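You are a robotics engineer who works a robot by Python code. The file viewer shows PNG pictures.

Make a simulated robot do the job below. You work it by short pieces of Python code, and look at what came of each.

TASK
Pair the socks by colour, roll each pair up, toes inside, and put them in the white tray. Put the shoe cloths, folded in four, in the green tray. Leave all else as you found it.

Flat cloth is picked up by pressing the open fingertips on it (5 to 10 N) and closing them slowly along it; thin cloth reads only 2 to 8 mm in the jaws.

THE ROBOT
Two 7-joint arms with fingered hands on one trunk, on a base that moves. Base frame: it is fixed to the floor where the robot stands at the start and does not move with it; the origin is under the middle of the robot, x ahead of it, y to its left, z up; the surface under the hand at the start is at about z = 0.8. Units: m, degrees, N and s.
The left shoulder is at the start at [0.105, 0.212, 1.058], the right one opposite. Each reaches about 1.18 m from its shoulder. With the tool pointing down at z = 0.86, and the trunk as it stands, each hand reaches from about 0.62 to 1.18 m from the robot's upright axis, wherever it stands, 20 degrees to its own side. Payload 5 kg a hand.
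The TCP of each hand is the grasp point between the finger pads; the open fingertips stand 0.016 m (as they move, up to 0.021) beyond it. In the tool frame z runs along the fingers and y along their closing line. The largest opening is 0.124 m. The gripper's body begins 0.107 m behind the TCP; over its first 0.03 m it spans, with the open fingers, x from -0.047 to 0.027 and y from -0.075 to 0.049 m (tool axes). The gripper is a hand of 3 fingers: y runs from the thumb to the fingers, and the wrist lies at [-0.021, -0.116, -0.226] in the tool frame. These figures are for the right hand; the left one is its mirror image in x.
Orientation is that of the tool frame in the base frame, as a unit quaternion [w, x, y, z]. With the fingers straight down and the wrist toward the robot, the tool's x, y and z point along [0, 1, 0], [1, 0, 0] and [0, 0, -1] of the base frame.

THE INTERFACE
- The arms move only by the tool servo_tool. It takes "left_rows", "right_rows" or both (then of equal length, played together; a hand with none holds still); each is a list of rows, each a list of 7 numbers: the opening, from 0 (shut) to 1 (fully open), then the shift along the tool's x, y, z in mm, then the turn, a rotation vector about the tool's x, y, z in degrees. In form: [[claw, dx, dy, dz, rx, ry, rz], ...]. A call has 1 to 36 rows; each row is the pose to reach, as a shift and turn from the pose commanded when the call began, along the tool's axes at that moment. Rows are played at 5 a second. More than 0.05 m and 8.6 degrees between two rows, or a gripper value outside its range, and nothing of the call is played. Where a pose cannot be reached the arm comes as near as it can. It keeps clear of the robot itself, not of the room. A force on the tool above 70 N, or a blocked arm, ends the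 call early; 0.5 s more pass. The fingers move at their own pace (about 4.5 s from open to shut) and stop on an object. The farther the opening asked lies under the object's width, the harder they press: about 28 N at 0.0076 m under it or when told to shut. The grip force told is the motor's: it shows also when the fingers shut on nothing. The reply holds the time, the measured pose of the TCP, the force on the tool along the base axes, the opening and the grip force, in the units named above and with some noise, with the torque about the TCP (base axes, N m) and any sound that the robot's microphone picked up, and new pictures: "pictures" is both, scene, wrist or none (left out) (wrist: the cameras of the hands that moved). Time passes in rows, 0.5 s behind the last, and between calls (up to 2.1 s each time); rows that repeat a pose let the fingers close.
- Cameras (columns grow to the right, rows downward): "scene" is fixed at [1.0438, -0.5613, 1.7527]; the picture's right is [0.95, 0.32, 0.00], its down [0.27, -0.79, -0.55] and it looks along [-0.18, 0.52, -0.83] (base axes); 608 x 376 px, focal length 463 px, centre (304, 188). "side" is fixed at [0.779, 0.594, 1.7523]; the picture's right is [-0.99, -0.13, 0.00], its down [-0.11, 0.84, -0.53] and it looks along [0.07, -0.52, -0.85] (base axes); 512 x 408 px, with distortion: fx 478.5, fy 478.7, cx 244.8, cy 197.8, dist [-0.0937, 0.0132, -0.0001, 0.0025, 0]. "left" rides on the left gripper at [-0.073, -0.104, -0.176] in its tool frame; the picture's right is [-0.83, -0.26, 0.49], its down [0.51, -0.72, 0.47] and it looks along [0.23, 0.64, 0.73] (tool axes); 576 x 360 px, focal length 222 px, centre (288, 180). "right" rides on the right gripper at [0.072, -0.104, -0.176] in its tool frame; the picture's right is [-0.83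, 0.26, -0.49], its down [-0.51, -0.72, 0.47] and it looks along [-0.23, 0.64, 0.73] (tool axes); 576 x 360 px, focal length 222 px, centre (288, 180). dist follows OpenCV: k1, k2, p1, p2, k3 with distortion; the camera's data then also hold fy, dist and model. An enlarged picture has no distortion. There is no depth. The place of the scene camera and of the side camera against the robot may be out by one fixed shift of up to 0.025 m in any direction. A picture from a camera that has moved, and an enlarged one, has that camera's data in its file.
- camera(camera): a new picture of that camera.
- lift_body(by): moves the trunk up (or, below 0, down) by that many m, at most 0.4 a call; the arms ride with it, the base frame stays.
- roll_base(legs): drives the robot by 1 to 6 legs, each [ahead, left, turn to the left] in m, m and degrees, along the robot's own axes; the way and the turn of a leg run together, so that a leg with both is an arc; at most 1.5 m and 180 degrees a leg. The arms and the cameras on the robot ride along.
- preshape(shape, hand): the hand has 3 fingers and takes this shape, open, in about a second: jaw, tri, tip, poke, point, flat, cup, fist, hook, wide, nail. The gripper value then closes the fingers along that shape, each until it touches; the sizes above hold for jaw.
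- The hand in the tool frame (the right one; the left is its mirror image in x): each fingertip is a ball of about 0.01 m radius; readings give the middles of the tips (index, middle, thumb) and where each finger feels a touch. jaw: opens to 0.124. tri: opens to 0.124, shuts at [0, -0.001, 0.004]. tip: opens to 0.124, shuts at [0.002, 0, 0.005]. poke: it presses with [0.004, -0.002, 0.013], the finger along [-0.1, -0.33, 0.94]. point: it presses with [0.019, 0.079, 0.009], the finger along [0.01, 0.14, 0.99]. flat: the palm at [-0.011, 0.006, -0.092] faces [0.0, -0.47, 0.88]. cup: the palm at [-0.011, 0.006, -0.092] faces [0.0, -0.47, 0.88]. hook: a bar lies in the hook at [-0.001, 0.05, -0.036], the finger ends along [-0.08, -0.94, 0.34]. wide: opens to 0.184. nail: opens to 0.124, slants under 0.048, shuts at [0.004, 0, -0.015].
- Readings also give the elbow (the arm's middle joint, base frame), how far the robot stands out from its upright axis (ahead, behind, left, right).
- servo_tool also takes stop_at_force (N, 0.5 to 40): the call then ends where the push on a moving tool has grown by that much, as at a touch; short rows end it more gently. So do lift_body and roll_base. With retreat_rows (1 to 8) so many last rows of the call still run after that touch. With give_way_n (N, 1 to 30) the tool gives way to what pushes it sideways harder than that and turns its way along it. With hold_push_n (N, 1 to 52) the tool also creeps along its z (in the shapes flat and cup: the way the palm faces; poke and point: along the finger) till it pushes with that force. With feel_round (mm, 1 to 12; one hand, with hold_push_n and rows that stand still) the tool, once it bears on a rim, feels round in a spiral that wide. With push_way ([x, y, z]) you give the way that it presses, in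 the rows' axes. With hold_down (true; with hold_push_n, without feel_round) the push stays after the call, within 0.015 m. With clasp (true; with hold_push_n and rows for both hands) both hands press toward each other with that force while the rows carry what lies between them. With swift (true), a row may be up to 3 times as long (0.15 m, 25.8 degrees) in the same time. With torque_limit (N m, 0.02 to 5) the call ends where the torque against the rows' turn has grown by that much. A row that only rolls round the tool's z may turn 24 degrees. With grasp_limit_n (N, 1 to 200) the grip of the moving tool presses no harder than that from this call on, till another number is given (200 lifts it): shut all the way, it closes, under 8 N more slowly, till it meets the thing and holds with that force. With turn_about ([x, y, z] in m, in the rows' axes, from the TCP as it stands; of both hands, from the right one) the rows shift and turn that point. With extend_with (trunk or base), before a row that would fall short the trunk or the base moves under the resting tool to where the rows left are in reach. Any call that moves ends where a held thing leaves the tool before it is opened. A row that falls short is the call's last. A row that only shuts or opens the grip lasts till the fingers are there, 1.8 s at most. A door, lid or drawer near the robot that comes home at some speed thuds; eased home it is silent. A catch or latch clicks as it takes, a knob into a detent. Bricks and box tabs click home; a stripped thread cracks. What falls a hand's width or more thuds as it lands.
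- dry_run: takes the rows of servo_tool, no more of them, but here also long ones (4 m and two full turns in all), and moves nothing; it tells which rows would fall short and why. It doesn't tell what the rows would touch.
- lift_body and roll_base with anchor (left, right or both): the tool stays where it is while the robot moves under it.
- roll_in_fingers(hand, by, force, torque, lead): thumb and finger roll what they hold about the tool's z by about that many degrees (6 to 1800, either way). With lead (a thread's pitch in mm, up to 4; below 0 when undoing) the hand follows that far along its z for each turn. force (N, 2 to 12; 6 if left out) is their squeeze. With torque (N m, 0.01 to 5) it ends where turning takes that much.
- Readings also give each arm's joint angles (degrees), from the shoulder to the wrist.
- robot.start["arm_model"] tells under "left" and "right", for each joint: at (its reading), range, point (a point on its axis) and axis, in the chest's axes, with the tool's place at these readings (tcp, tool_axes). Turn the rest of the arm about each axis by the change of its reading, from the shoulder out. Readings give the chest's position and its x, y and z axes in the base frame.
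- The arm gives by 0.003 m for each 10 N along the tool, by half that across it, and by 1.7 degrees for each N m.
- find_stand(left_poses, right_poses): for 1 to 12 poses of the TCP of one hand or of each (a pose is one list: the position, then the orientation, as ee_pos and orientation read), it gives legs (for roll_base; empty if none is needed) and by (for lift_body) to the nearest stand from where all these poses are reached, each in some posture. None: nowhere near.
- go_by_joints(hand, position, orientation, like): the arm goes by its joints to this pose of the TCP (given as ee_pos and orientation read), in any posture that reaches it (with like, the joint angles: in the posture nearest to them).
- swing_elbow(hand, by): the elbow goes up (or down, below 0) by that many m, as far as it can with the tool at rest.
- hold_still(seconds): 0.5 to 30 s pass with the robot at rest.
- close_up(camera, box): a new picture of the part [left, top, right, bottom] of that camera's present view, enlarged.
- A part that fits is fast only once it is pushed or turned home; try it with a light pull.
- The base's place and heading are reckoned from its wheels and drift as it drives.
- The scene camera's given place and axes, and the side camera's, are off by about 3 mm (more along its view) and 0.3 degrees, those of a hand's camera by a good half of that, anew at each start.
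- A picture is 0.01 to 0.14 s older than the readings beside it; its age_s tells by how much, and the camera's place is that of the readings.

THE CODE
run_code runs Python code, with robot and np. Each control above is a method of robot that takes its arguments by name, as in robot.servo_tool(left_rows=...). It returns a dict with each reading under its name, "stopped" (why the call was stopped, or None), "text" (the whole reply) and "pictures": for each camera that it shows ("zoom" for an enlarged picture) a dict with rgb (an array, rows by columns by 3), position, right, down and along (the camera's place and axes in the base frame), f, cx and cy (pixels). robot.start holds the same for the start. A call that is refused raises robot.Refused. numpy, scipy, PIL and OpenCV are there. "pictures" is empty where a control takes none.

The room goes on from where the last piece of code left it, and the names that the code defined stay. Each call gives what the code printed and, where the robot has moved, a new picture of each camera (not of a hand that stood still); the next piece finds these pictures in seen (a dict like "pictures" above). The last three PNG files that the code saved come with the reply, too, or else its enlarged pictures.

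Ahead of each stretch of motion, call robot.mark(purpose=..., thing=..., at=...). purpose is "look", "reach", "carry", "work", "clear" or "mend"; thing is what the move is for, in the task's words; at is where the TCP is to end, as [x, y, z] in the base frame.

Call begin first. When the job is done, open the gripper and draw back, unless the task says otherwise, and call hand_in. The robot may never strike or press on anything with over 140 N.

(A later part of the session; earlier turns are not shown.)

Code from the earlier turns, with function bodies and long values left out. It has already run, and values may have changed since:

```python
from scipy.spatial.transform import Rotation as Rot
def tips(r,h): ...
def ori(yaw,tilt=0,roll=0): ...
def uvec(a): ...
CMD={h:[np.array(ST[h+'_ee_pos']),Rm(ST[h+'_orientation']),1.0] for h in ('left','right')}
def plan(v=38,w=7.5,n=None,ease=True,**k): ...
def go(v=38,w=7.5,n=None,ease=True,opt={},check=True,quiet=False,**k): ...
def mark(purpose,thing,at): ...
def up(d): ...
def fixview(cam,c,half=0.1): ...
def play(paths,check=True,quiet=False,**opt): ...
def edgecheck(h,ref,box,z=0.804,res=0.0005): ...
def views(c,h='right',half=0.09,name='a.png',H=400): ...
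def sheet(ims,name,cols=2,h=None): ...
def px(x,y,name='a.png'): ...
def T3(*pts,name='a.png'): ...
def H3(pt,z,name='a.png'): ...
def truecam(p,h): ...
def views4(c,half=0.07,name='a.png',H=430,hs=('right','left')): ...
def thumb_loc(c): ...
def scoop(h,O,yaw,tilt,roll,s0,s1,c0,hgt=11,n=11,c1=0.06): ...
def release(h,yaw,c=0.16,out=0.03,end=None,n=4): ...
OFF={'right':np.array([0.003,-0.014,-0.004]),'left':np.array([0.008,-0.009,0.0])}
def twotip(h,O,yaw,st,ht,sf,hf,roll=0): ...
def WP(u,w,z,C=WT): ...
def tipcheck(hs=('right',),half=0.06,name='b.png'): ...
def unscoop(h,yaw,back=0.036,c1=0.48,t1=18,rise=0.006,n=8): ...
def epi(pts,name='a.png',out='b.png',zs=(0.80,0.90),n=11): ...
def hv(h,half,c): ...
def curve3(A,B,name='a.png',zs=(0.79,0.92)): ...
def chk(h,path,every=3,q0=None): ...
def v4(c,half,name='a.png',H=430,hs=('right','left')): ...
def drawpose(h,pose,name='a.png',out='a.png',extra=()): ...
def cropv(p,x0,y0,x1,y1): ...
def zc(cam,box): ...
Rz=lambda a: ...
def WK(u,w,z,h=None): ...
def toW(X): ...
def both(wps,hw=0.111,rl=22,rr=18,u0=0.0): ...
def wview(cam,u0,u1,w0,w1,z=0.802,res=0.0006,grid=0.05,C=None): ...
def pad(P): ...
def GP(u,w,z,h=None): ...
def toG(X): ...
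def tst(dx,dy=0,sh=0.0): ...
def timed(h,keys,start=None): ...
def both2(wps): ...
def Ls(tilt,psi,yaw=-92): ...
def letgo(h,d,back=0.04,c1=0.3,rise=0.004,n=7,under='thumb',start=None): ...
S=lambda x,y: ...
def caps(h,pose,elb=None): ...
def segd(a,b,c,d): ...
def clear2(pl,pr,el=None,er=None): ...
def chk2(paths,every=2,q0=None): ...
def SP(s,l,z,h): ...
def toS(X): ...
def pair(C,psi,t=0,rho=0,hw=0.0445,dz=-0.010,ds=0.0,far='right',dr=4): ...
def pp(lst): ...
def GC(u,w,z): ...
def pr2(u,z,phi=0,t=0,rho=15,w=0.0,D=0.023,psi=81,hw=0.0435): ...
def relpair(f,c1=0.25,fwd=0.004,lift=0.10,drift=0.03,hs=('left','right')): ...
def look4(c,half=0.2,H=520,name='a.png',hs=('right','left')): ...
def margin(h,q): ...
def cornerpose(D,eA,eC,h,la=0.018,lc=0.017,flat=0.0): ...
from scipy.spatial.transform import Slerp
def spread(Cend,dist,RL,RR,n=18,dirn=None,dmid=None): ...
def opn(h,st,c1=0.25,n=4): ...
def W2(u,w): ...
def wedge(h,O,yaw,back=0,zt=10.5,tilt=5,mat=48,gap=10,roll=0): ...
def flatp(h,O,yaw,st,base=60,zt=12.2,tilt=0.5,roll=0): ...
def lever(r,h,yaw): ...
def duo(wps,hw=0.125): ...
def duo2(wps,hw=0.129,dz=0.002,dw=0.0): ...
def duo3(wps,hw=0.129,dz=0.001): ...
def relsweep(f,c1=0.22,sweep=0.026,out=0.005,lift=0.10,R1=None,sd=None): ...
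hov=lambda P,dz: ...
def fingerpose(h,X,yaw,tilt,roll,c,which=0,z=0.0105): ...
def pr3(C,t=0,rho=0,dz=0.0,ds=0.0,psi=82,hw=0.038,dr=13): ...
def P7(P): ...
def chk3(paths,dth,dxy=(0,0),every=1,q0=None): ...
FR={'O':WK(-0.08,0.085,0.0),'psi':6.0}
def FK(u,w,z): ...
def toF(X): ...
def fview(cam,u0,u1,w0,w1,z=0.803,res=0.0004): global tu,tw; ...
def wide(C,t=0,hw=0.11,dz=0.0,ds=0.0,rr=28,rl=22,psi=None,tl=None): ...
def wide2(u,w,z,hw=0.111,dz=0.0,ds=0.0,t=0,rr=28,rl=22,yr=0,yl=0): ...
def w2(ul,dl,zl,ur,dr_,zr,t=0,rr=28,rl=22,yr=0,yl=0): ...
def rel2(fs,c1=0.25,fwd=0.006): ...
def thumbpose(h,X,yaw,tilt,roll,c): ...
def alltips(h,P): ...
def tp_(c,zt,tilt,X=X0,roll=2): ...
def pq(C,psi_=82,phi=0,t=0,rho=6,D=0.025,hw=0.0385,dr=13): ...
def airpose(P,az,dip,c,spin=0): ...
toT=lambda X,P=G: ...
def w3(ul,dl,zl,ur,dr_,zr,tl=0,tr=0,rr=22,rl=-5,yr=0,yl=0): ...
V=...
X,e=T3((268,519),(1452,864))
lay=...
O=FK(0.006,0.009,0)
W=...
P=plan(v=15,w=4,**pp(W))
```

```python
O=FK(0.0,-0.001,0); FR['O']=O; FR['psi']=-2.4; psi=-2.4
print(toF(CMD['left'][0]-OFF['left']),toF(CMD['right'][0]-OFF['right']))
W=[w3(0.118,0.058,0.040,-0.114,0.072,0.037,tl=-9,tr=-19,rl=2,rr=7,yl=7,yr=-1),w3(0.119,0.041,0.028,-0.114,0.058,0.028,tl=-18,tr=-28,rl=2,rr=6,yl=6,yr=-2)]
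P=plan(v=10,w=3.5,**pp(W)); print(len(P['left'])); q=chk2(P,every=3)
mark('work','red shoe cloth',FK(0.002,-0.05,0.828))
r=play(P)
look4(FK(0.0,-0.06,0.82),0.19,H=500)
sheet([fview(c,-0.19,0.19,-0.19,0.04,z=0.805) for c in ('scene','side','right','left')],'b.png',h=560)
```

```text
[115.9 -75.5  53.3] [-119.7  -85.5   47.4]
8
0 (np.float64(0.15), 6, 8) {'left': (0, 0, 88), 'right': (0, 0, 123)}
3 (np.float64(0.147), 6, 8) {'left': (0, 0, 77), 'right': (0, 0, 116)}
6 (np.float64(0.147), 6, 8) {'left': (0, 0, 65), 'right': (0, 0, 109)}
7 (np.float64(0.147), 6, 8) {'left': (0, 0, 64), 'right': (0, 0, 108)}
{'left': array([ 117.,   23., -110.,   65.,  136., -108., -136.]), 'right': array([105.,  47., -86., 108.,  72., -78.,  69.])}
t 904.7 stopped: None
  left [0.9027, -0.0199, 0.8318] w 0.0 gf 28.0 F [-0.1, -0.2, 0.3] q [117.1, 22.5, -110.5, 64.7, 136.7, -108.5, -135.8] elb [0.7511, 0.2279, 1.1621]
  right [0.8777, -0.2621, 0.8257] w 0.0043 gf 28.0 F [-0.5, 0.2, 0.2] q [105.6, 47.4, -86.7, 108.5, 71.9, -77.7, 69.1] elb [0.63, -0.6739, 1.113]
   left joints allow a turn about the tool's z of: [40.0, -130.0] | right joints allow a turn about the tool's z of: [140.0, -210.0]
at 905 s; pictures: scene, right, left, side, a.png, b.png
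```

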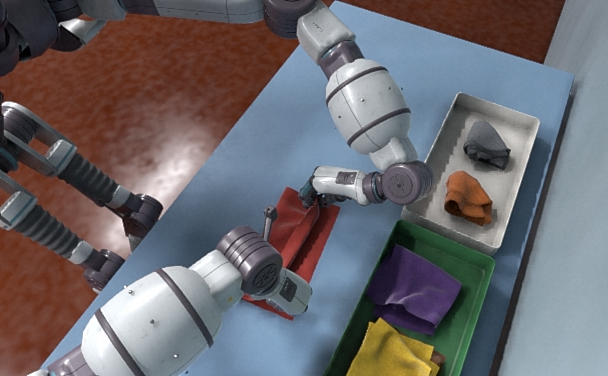

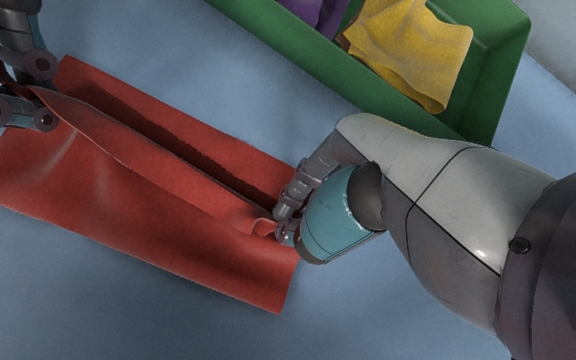

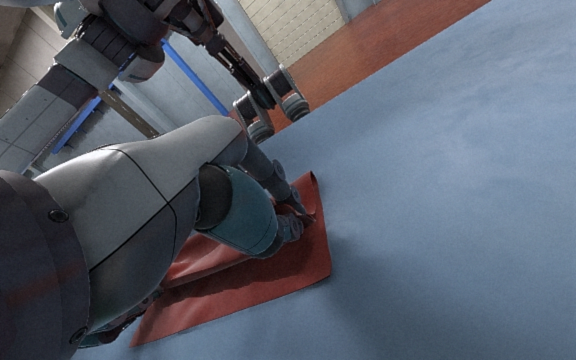

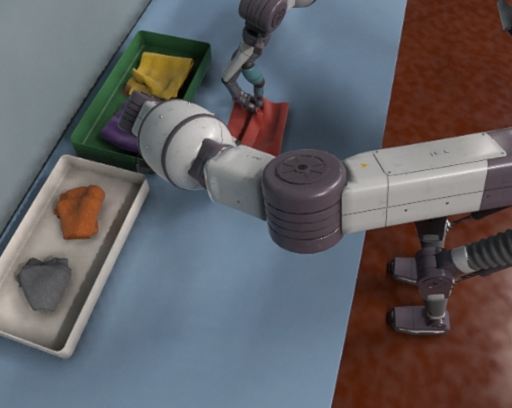

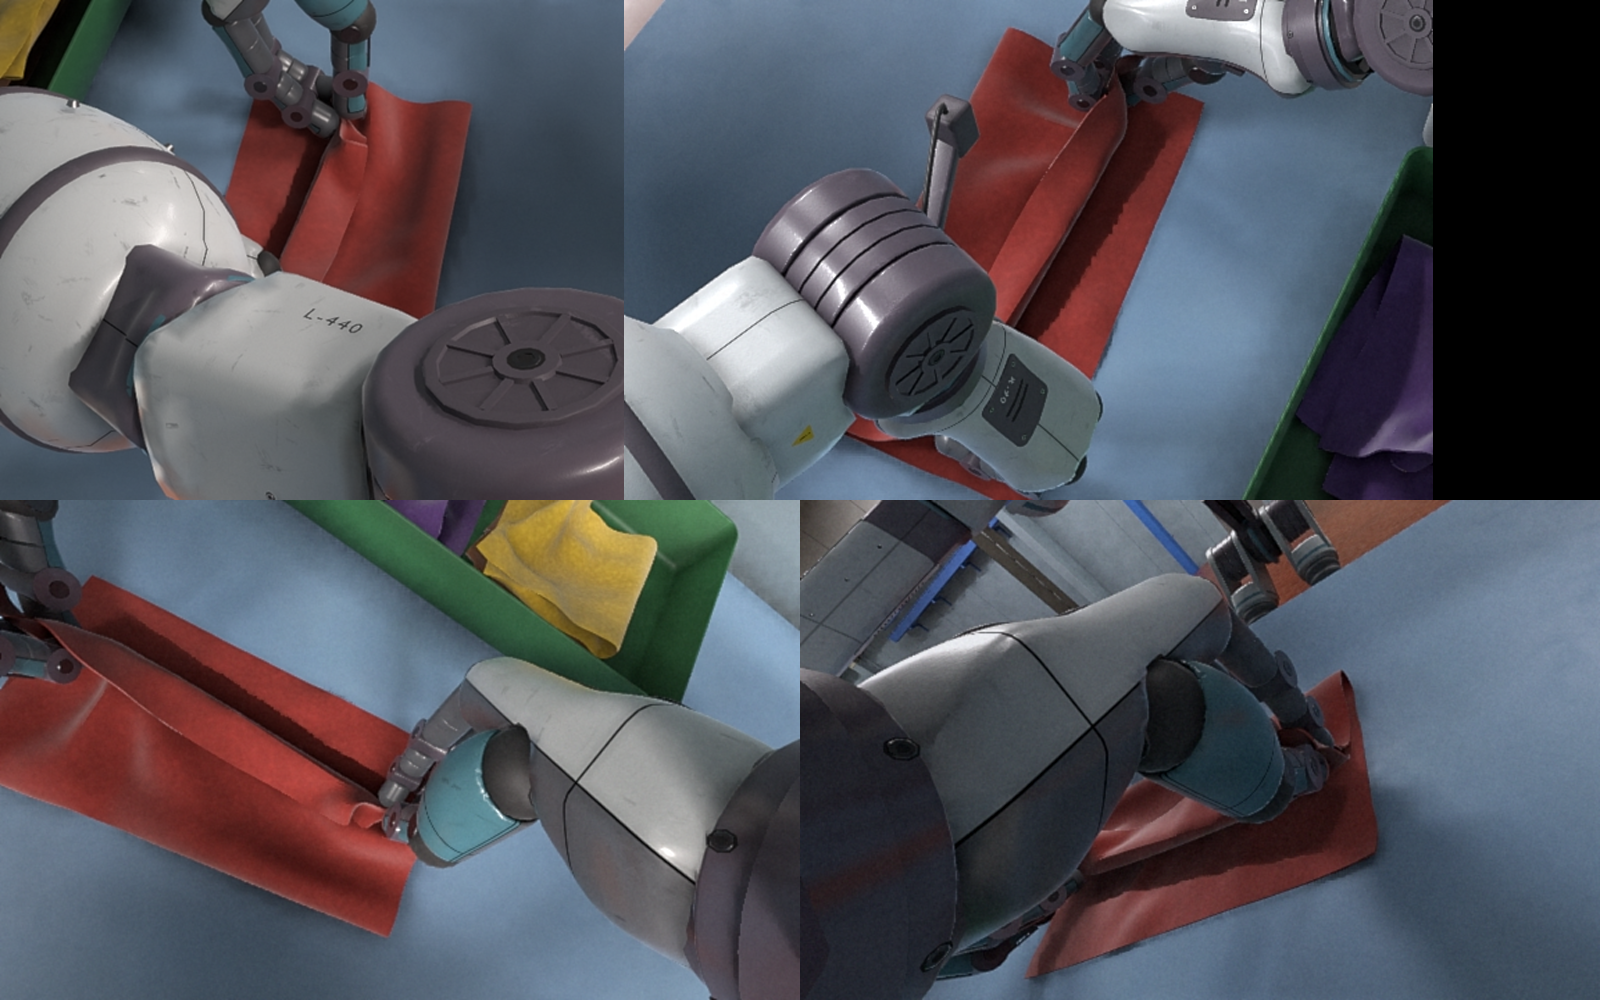

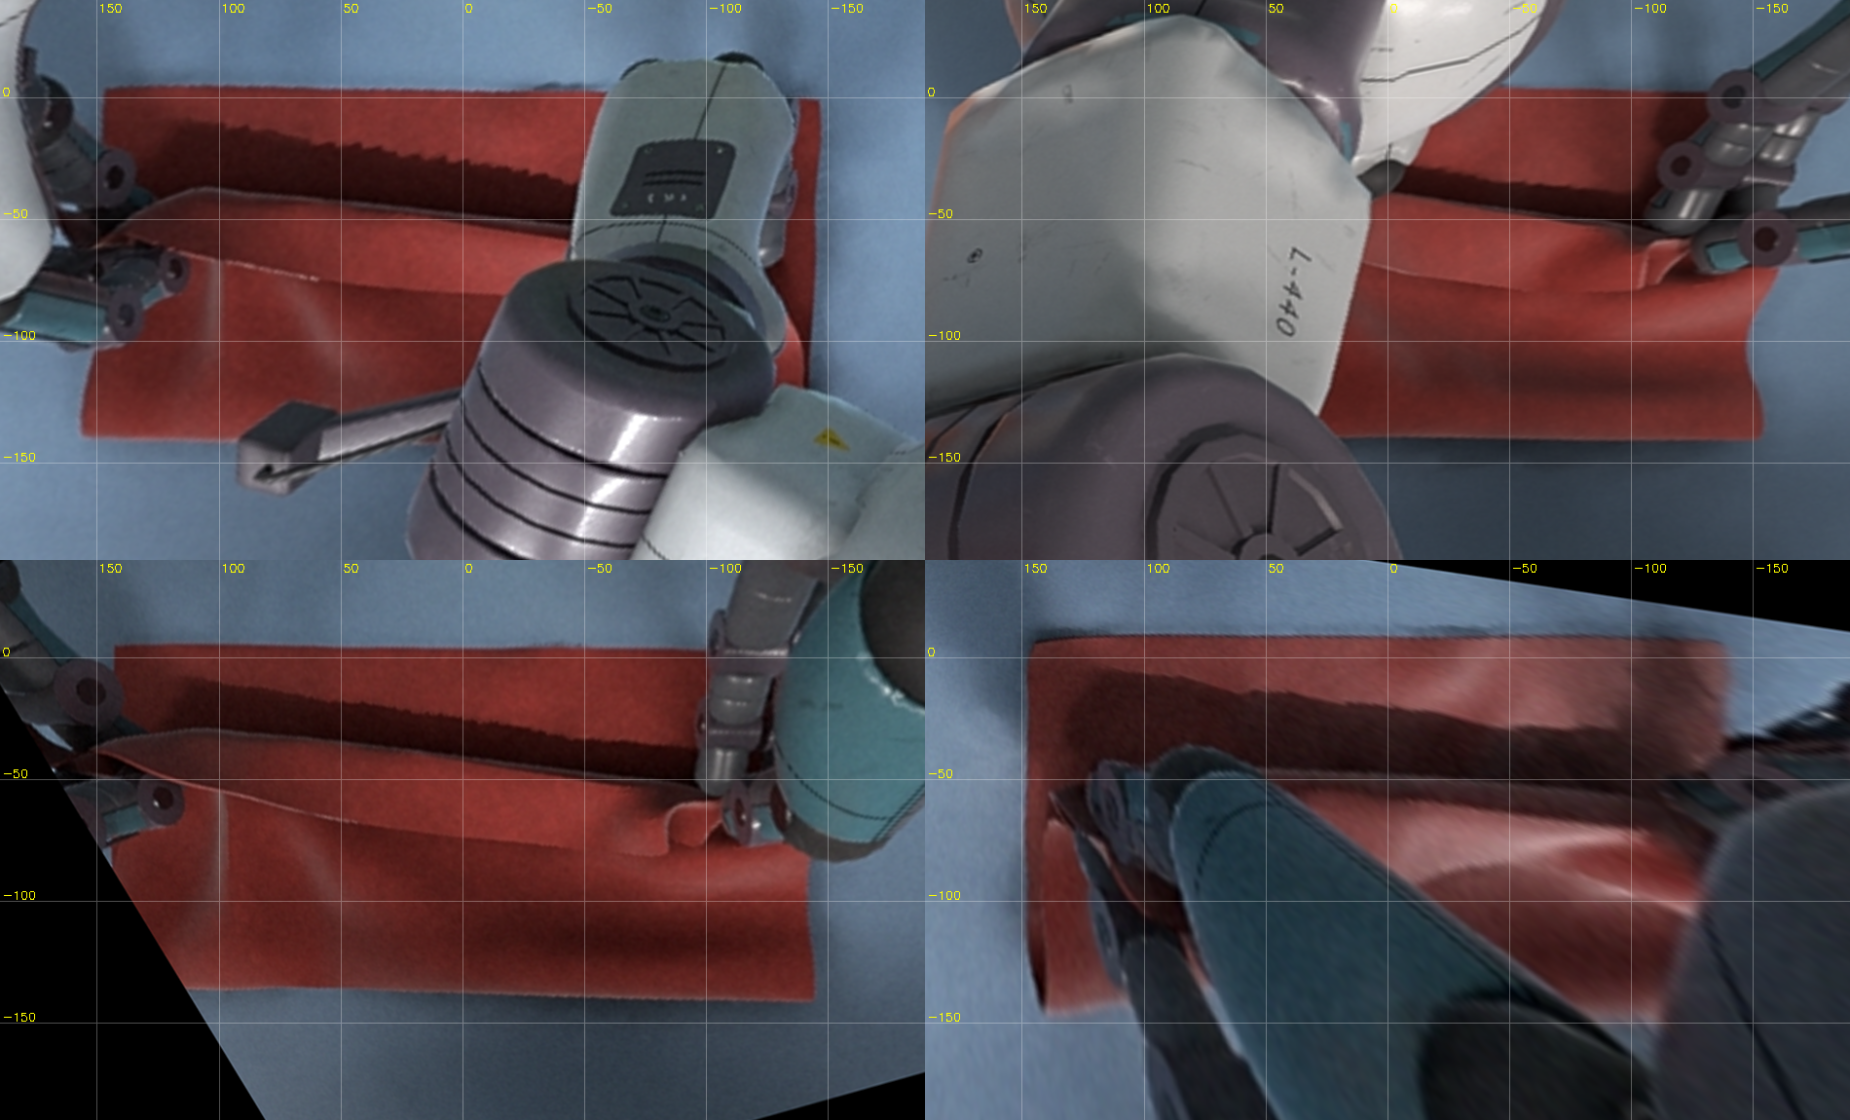

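```python
fw=uvec(psi); fu=uvec(psi+90)
def relnear(h,Rend,c1=0.26,fwd=0.006,rise=0.004,n=6):
    p,R,_=CMD[h]; sg=-1 if h=='right' else 1   # near digit: thumb (right), fingers (left)
    loc=lambda c:np.array([0,sg*(0.0105+0.062*c),0.0045])
    X=p+R@loc(0); sl=Slerp([0,1],Rot.from_matrix(np.array([R,Rend]))); out=[]
    for k in np.arange(1,n+1)/n:
        Rk=sl(k).as_matrix(); out.append((X+fw*fwd*k+up(rise*k*k)-Rk@loc(c1*k),Rk,float(c1*k)))
    return out
P={'right':relnear('right',ori(psi-2,-3,5),rise=0.002),'left':relnear('left',ori(psi-176,1,2),rise=0.002)}
for h in P: print([alltips(h,p) for p in P[h][1::2]])
mark('clear','red shoe cloth',FK(0.0,-0.03,0.835))
r=play(P)
look4(FK(0.0,-0.05,0.82),0.19,H=500)
sheet([fview(c,-0.19,0.19,-0.19,0.04,z=0.805) for c in ('scene','side','right','left')],'b.png',h=560)
```

```text
[[array([-106.,  -38.,   20.]), array([-130.,  -39.,   17.]), array([-113.,  -68.,   30.])], [array([-107.,  -24.,   22.]), array([-130.,  -25.,   20.]), array([-113.,  -66.,   31.])], [array([-107.,  -10.,   29.]), array([-131.,  -11.,   27.]), array([-113.,  -64.,   32.])]]
[[array([126., -51.,  27.]), array([102., -49.,  28.]), array([121., -19.,  22.])], [array([126., -49.,  28.]), array([102., -47.,  29.]), array([121.,  -6.,  24.])], [array([126., -47.,  29.]), array([102., -45.,  30.]), array([122.,   7.,  29.])]]
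t 906.7 stopped: None
  right [0.8987, -0.2635, 0.8313] w 0.0301 gf 0.1 F [-0.6, 0.3, 0.0] q [103.5, 51.2, -88.7, 120.5, 42.4, -72.8, 81.9] elb [0.605, -0.6959, 1.105]
  left [0.9244, -0.0201, 0.836] w 0.0304 gf 0.0 F [-0.4, -0.3, 0.2] q [121.7, 26.6, -110.5, 76.1, 126.0, -95.8, -134.0] elb [0.7412, 0.26, 1.1981]
   left joints allow a turn about the tool's z of: [50.0, -120.0] | right joints allow a turn about the tool's z of: [100.0, -230.0]
at 908 s; pictures: scene, right, left, side, a.png, b.png
```

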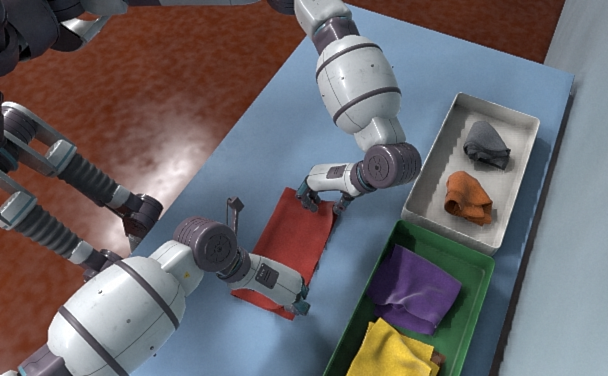

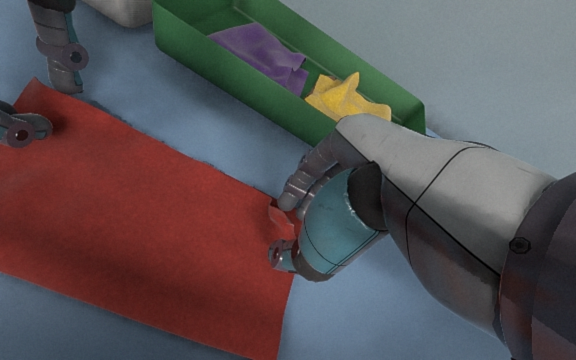

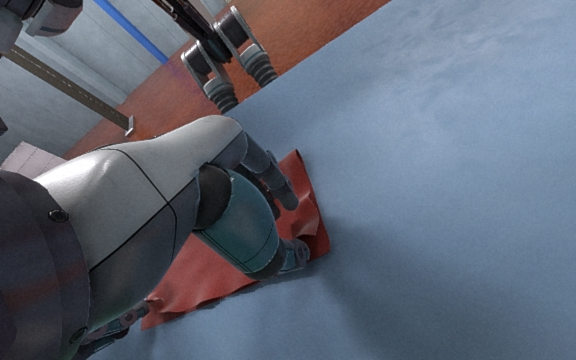

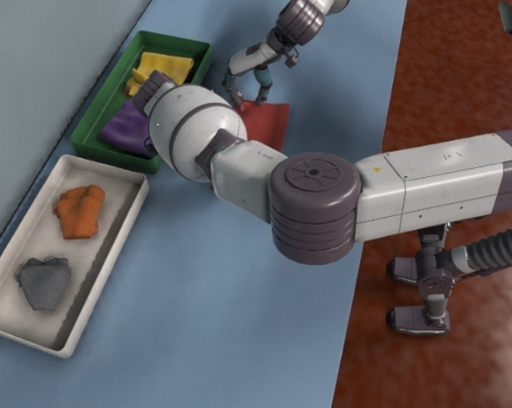

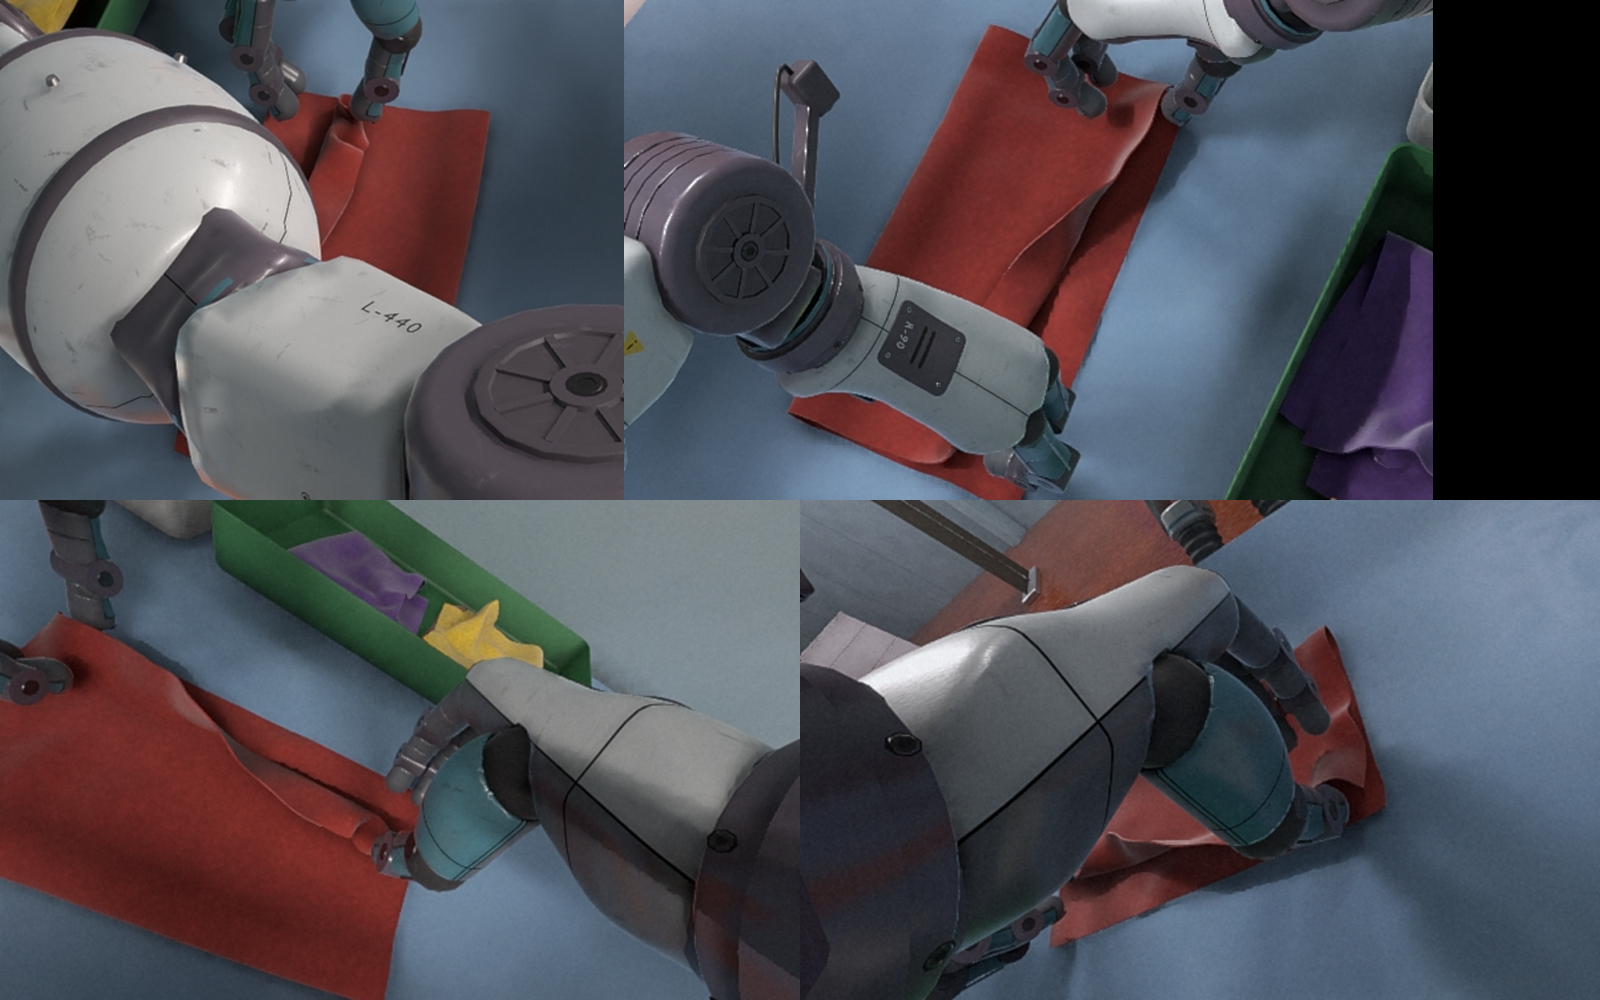

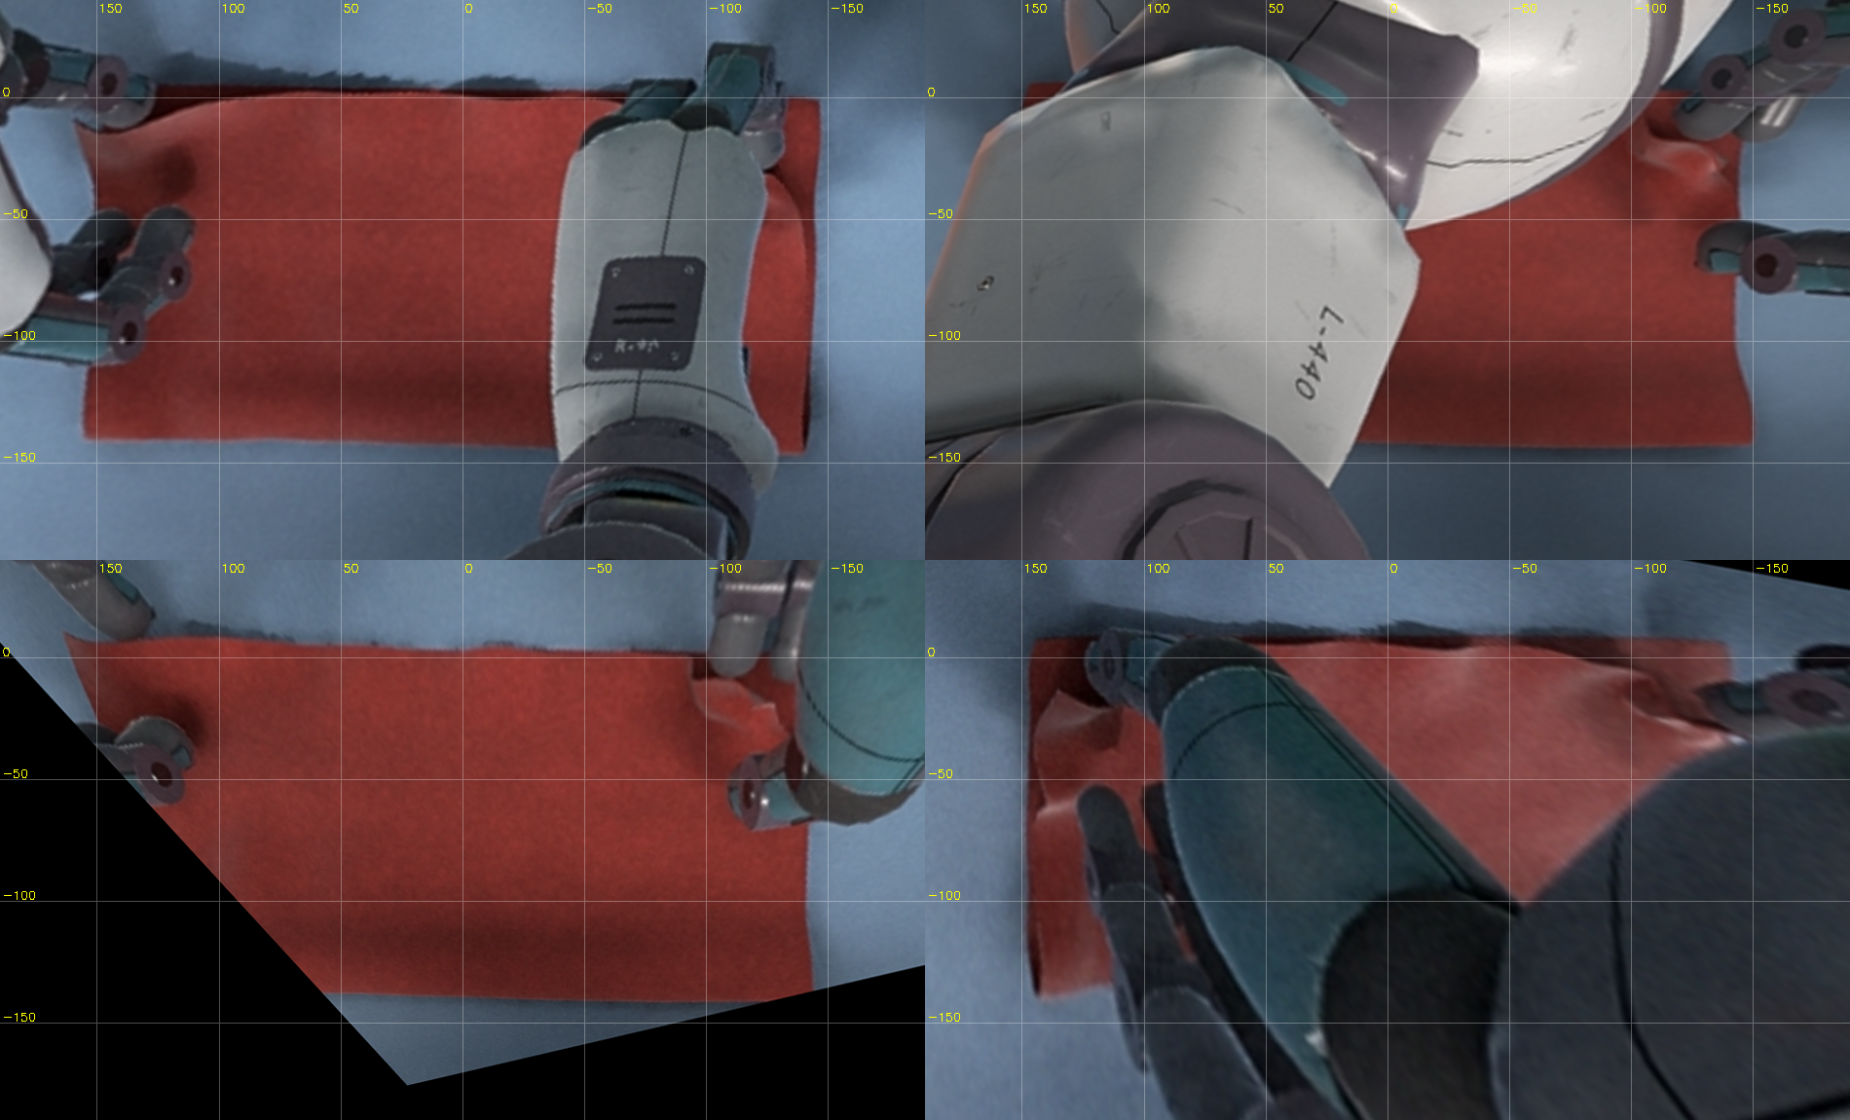

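```python
c=FK(-0.118,-0.025,0.815)
V=[hv('right',0.04,c),fixview('side',c,0.035),hv('left',0.05,FK(0.13,-0.025,0.815)),fixview('scene',FK(0.12,-0.025,0.815),0.04),hv('left',0.05,c),fixview('scene',c,0.04)]
sheet(V,'a.png',h=430,cols=2)
```

```text
at 908 s; pictures: a.png
```

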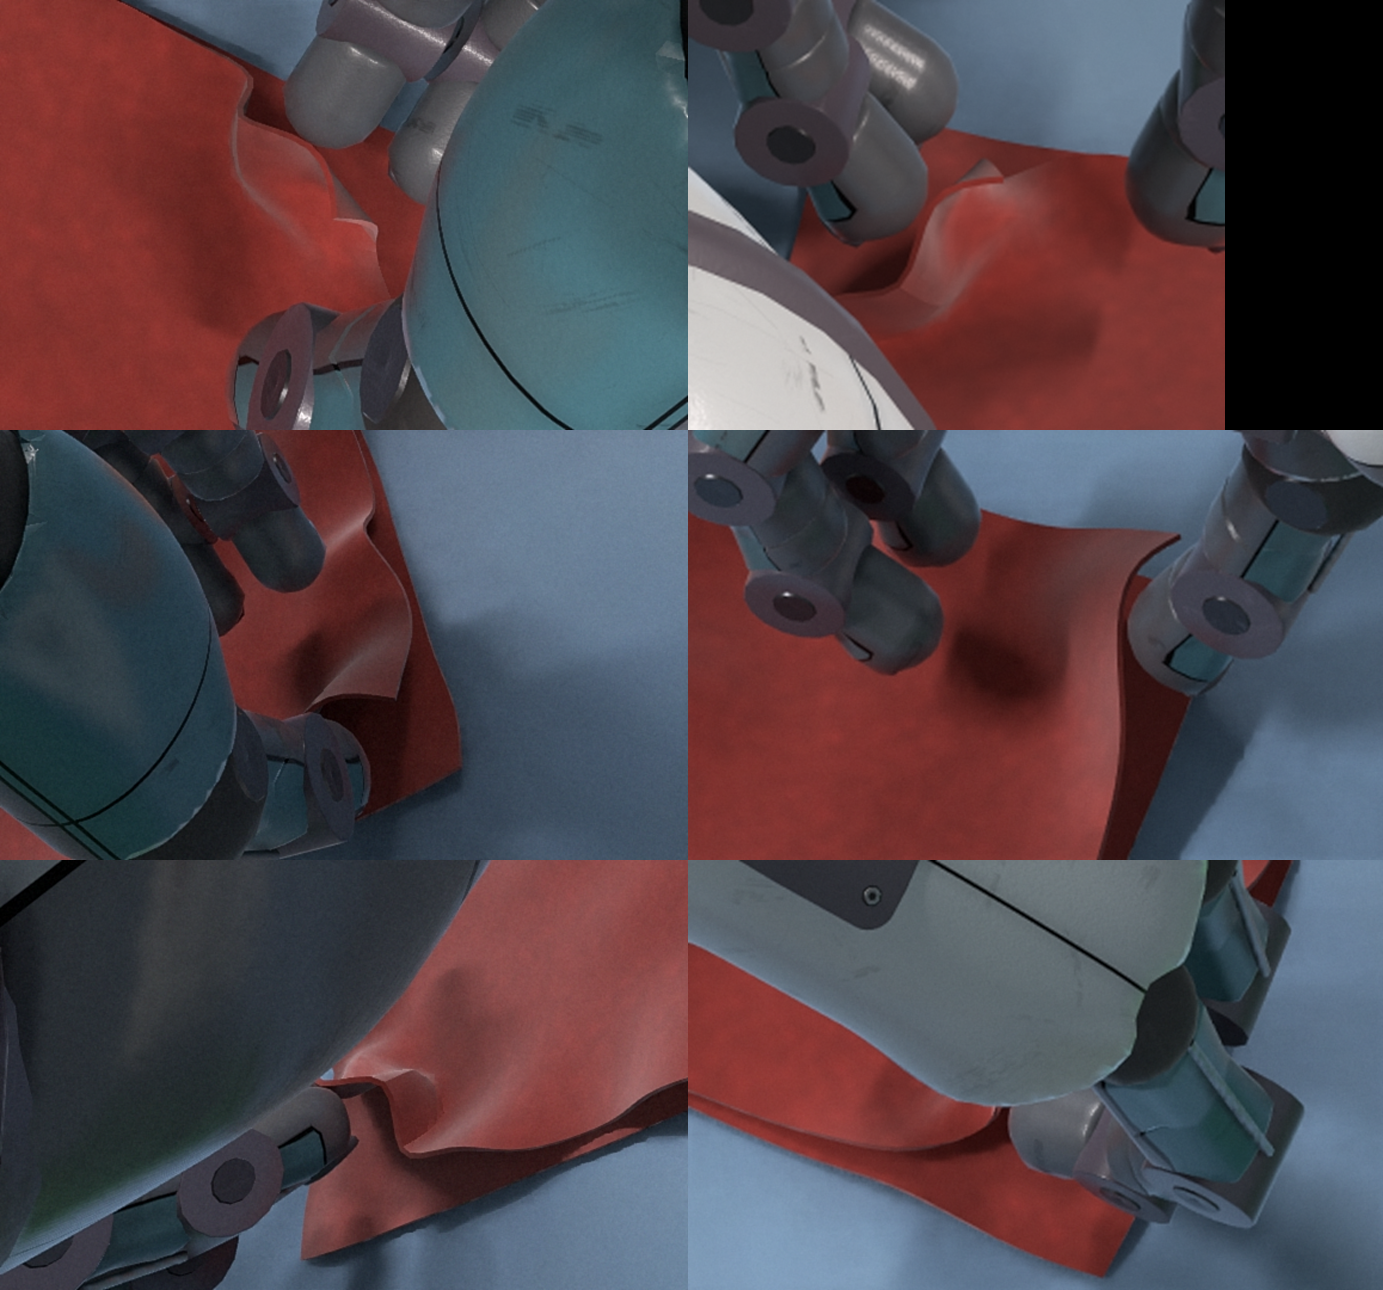

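```python
yr=psi+90
ER=twotip('right',FK(0.148,-0.033,0),yr,-63,12.6,15,11.4,0.3)
LW=(FK(0.205,-0.150,0.895)+OFF['left'],ori(psi-103,24,10),0.38)
pr_,pl_=CMD['right'],CMD['left']
P={'right':timed('right',[(3,pr_[0]+up(0.035)+fw*0.004,ori(psi+3,0,4),0.3),(9,FK(-0.02,-0.02,0.915)+OFF['right'],ori(psi+42,0,2),0.38),(14,FK(0.095,-0.03,0.885)+OFF['right'],ori(psi+78,-1,1),0.44),(18,ER[0]+up(0.03),ER[1],ER[2])]),
   'left':timed('left',[(3,pl_[0]+up(0.035)+fw*0.006+fu*0.003,ori(psi-170,0,3),0.28),(9,FK(0.18,-0.10,0.91)+OFF['left'],ori(psi-135,8,7),0.33),(15,)+LW,(18,)+LW])}
q=chk2(P,every=2)
mark('reach','red shoe cloth',ER[0])
r=play(P)
sheet([fview(c,-0.19,0.19,-0.19,0.04,z=0.805) for c in ('scene','side','right','left')],'b.png',h=560)
sheet([hv('right',0.07,FK(0.13,-0.04,0.81)),hv('left',0.08,FK(0.14,-0.08,0.81)),fixview('side',FK(0.135,-0.05,0.81),0.07)],'a.png',h=520)
```

```text
0 (np.float64(0.155), 6, 8) {'left': (0, 0, 76), 'right': (0, 0, 121)}
2 (np.float64(0.165), 6, 8) {'left': (0, 0, 77), 'right': (0, 0, 122)}
4 (np.float64(0.166), 5, 3) {'left': (0, 0, 81), 'right': (0, 0, 120)}
6 (np.float64(0.157), 5, 3) {'left': (0, 0, 90), 'right': (0, 0, 117)}
8 (np.float64(0.143), 5, 3) {'left': (0, 0, 97), 'right': (0, 0, 113)}
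10 (np.float64(0.117), 5, 3) {'left': (0, 0, 102), 'right': (0, 0, 108)}
12 (np.float64(0.094), 5, 3) {'left': (0, 0, 106), 'right': (0, 0, 102)}
14 (np.float64(0.079), 4, 3) {'left': (0, 0, 110), 'right': (0, 0, 98)}
16 (np.float64(0.07), 4, 3) {'left': (0, 0, 110), 'right': (0, 0, 94)}
17 (np.float64(0.066), 4, 3) {'left': (0, 0, 110), 'right': (0, 0, 93)}
{'left': array([ 119.,   71., -106.,  110.,  150.,  -52.,  -99.]), 'right': array([108.,  27., -90.,  94.,  94., -53., -26.])}
t 911.8 stopped: None
  right [0.9134, -0.0255, 0.8407] w 0.0564 gf 0.1 F [0.1, 0.1, -0.2] q [107.7, 26.7, -89.0, 93.5, 94.5, -52.9, -26.6] elb [0.726, -0.5299, 1.1039]
  left [0.7973, 0.0705, 0.8985] w 0.0471 gf 0.0 F [-0.2, -0.6, -0.3] q [119.6, 70.4, -107.1, 110.4, 149.9, -52.1, -99.3] elb [0.4931, 0.5183, 1.1859]
   left joints allow a turn about the tool's z of: [120.0, -50.0] | right joints allow a turn about the tool's z of: [180.0, -150.0]
at 912 s; pictures: scene, right, left, side, b.png, a.png
```

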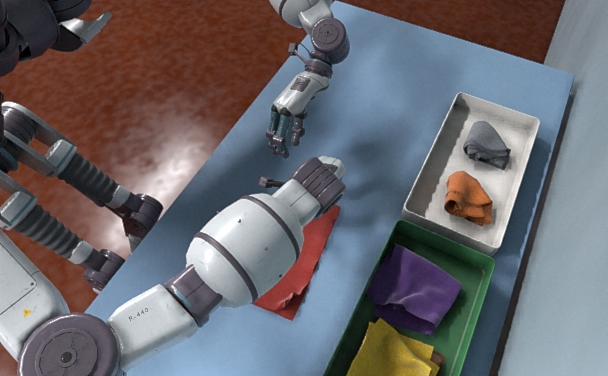

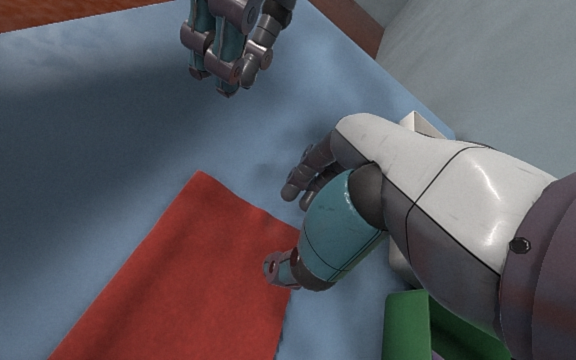

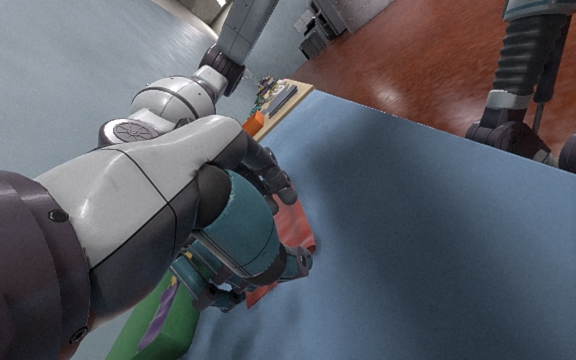

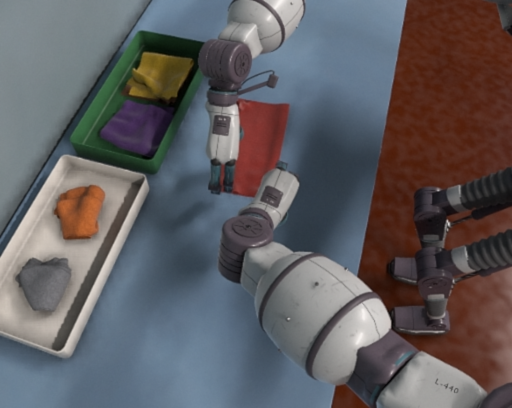

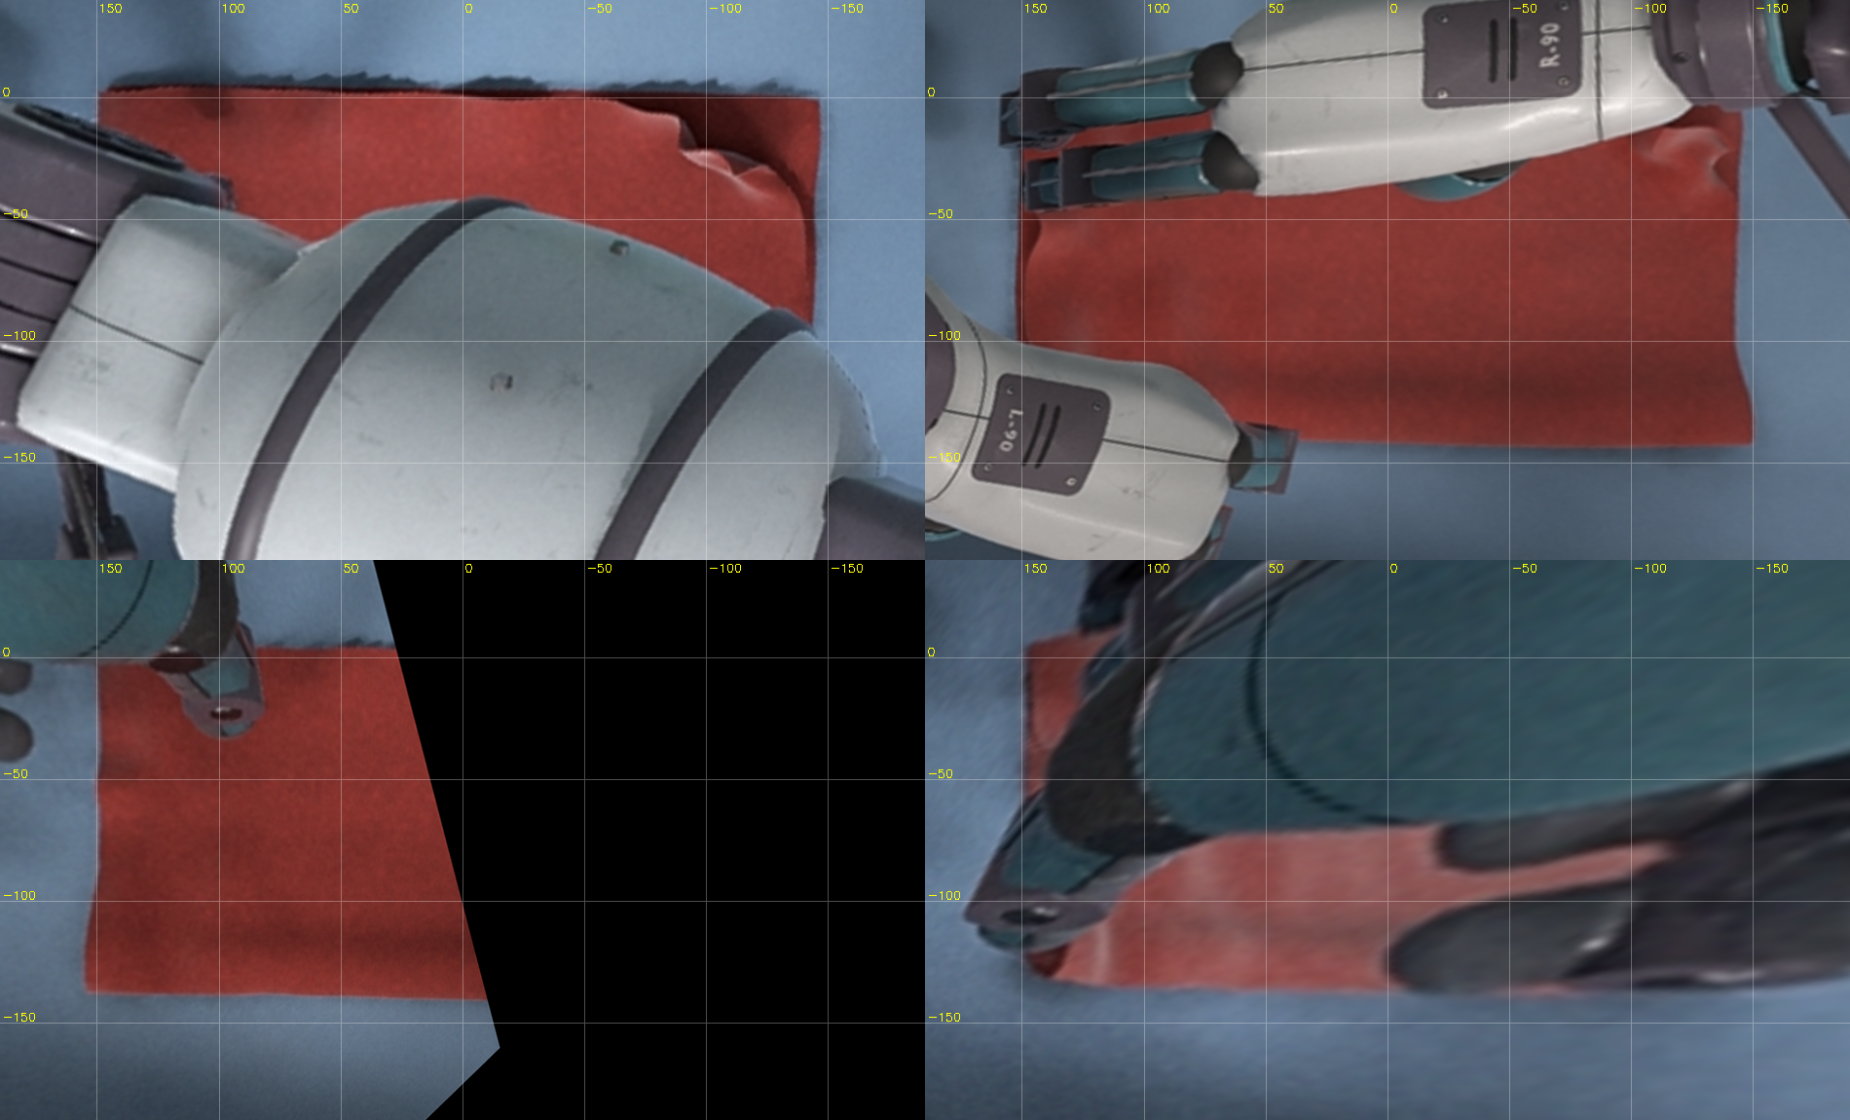

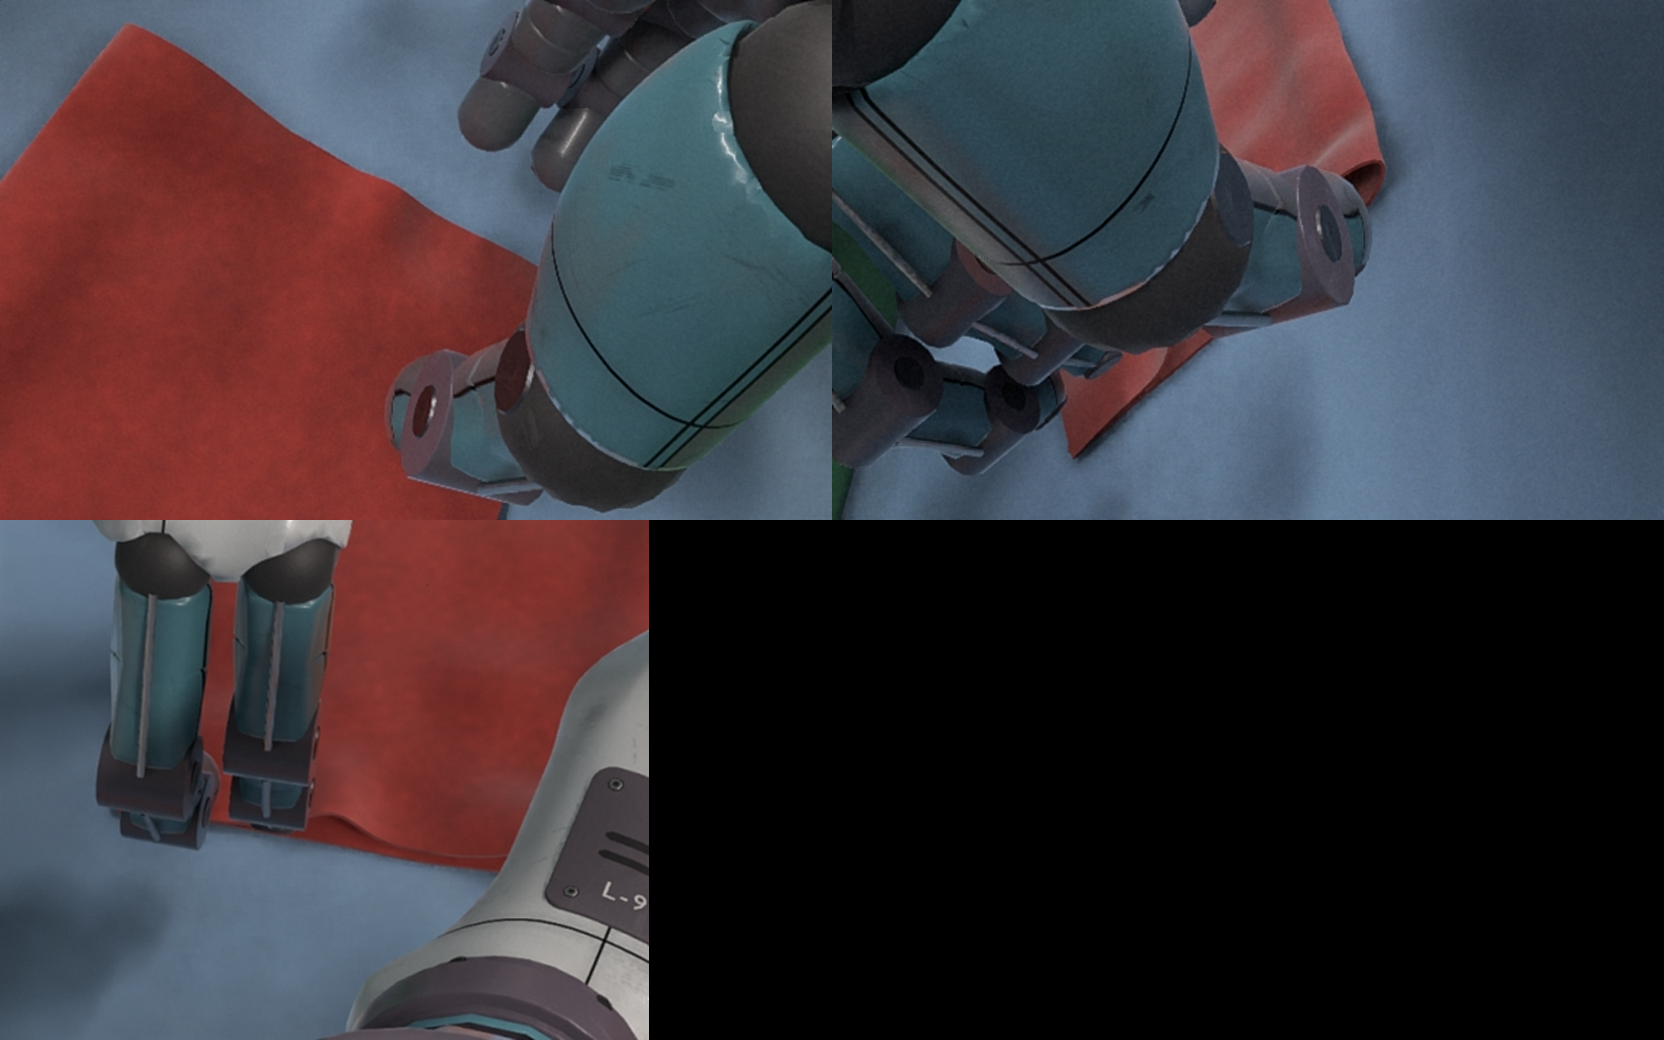

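```python
ER=twotip('right',FK(0.150,-0.033,0),yr,-64,12.8,14,12.4,0.3)
print(alltips('right',ER),ER[2])
mark('reach','red shoe cloth',ER[0])
r=go(n=4,right=[hov(ER,0.003)],quiet=True)
r=play({'right':[tuple(CMD['right'])]*4},hold_push_n=7); print(lever(r,'right',yr),[toF(a-OFF['right']) for a in tips(r,'right')])
sheet([hv('right',0.05,FK(0.14,-0.04,0.81)),fixview('side',FK(0.15,-0.04,0.81),0.04)],'a.png',h=480)
```

```text
[array([164., -41.,   9.]), array([164., -17.,   9.]), array([ 86., -33.,  10.])] 0.4596856905990526
t 913.9 stopped: None
  right [0.9133, -0.0242, 0.8113] w 0.057 gf 0.0 F [-0.7, 0.3, 8.0] q [105.9, 26.3, -90.2, 92.4, 93.3, -50.7, -27.7] elb [0.7229, -0.526, 1.0909]
   left_mean force: [0.05, -0.49, -0.13] | right_mean force: [-0.33, -0.09, 4.41] | right joints allow a turn about the tool's z of: [110.0, -150.0]
(-45, 8.0) [array([163. , -41.3,   9.8]), array([162.7, -16.8,   8.4]), array([ 85.3, -32.8,  11.9])]
at 914 s; pictures: scene, right, side, a.png
```

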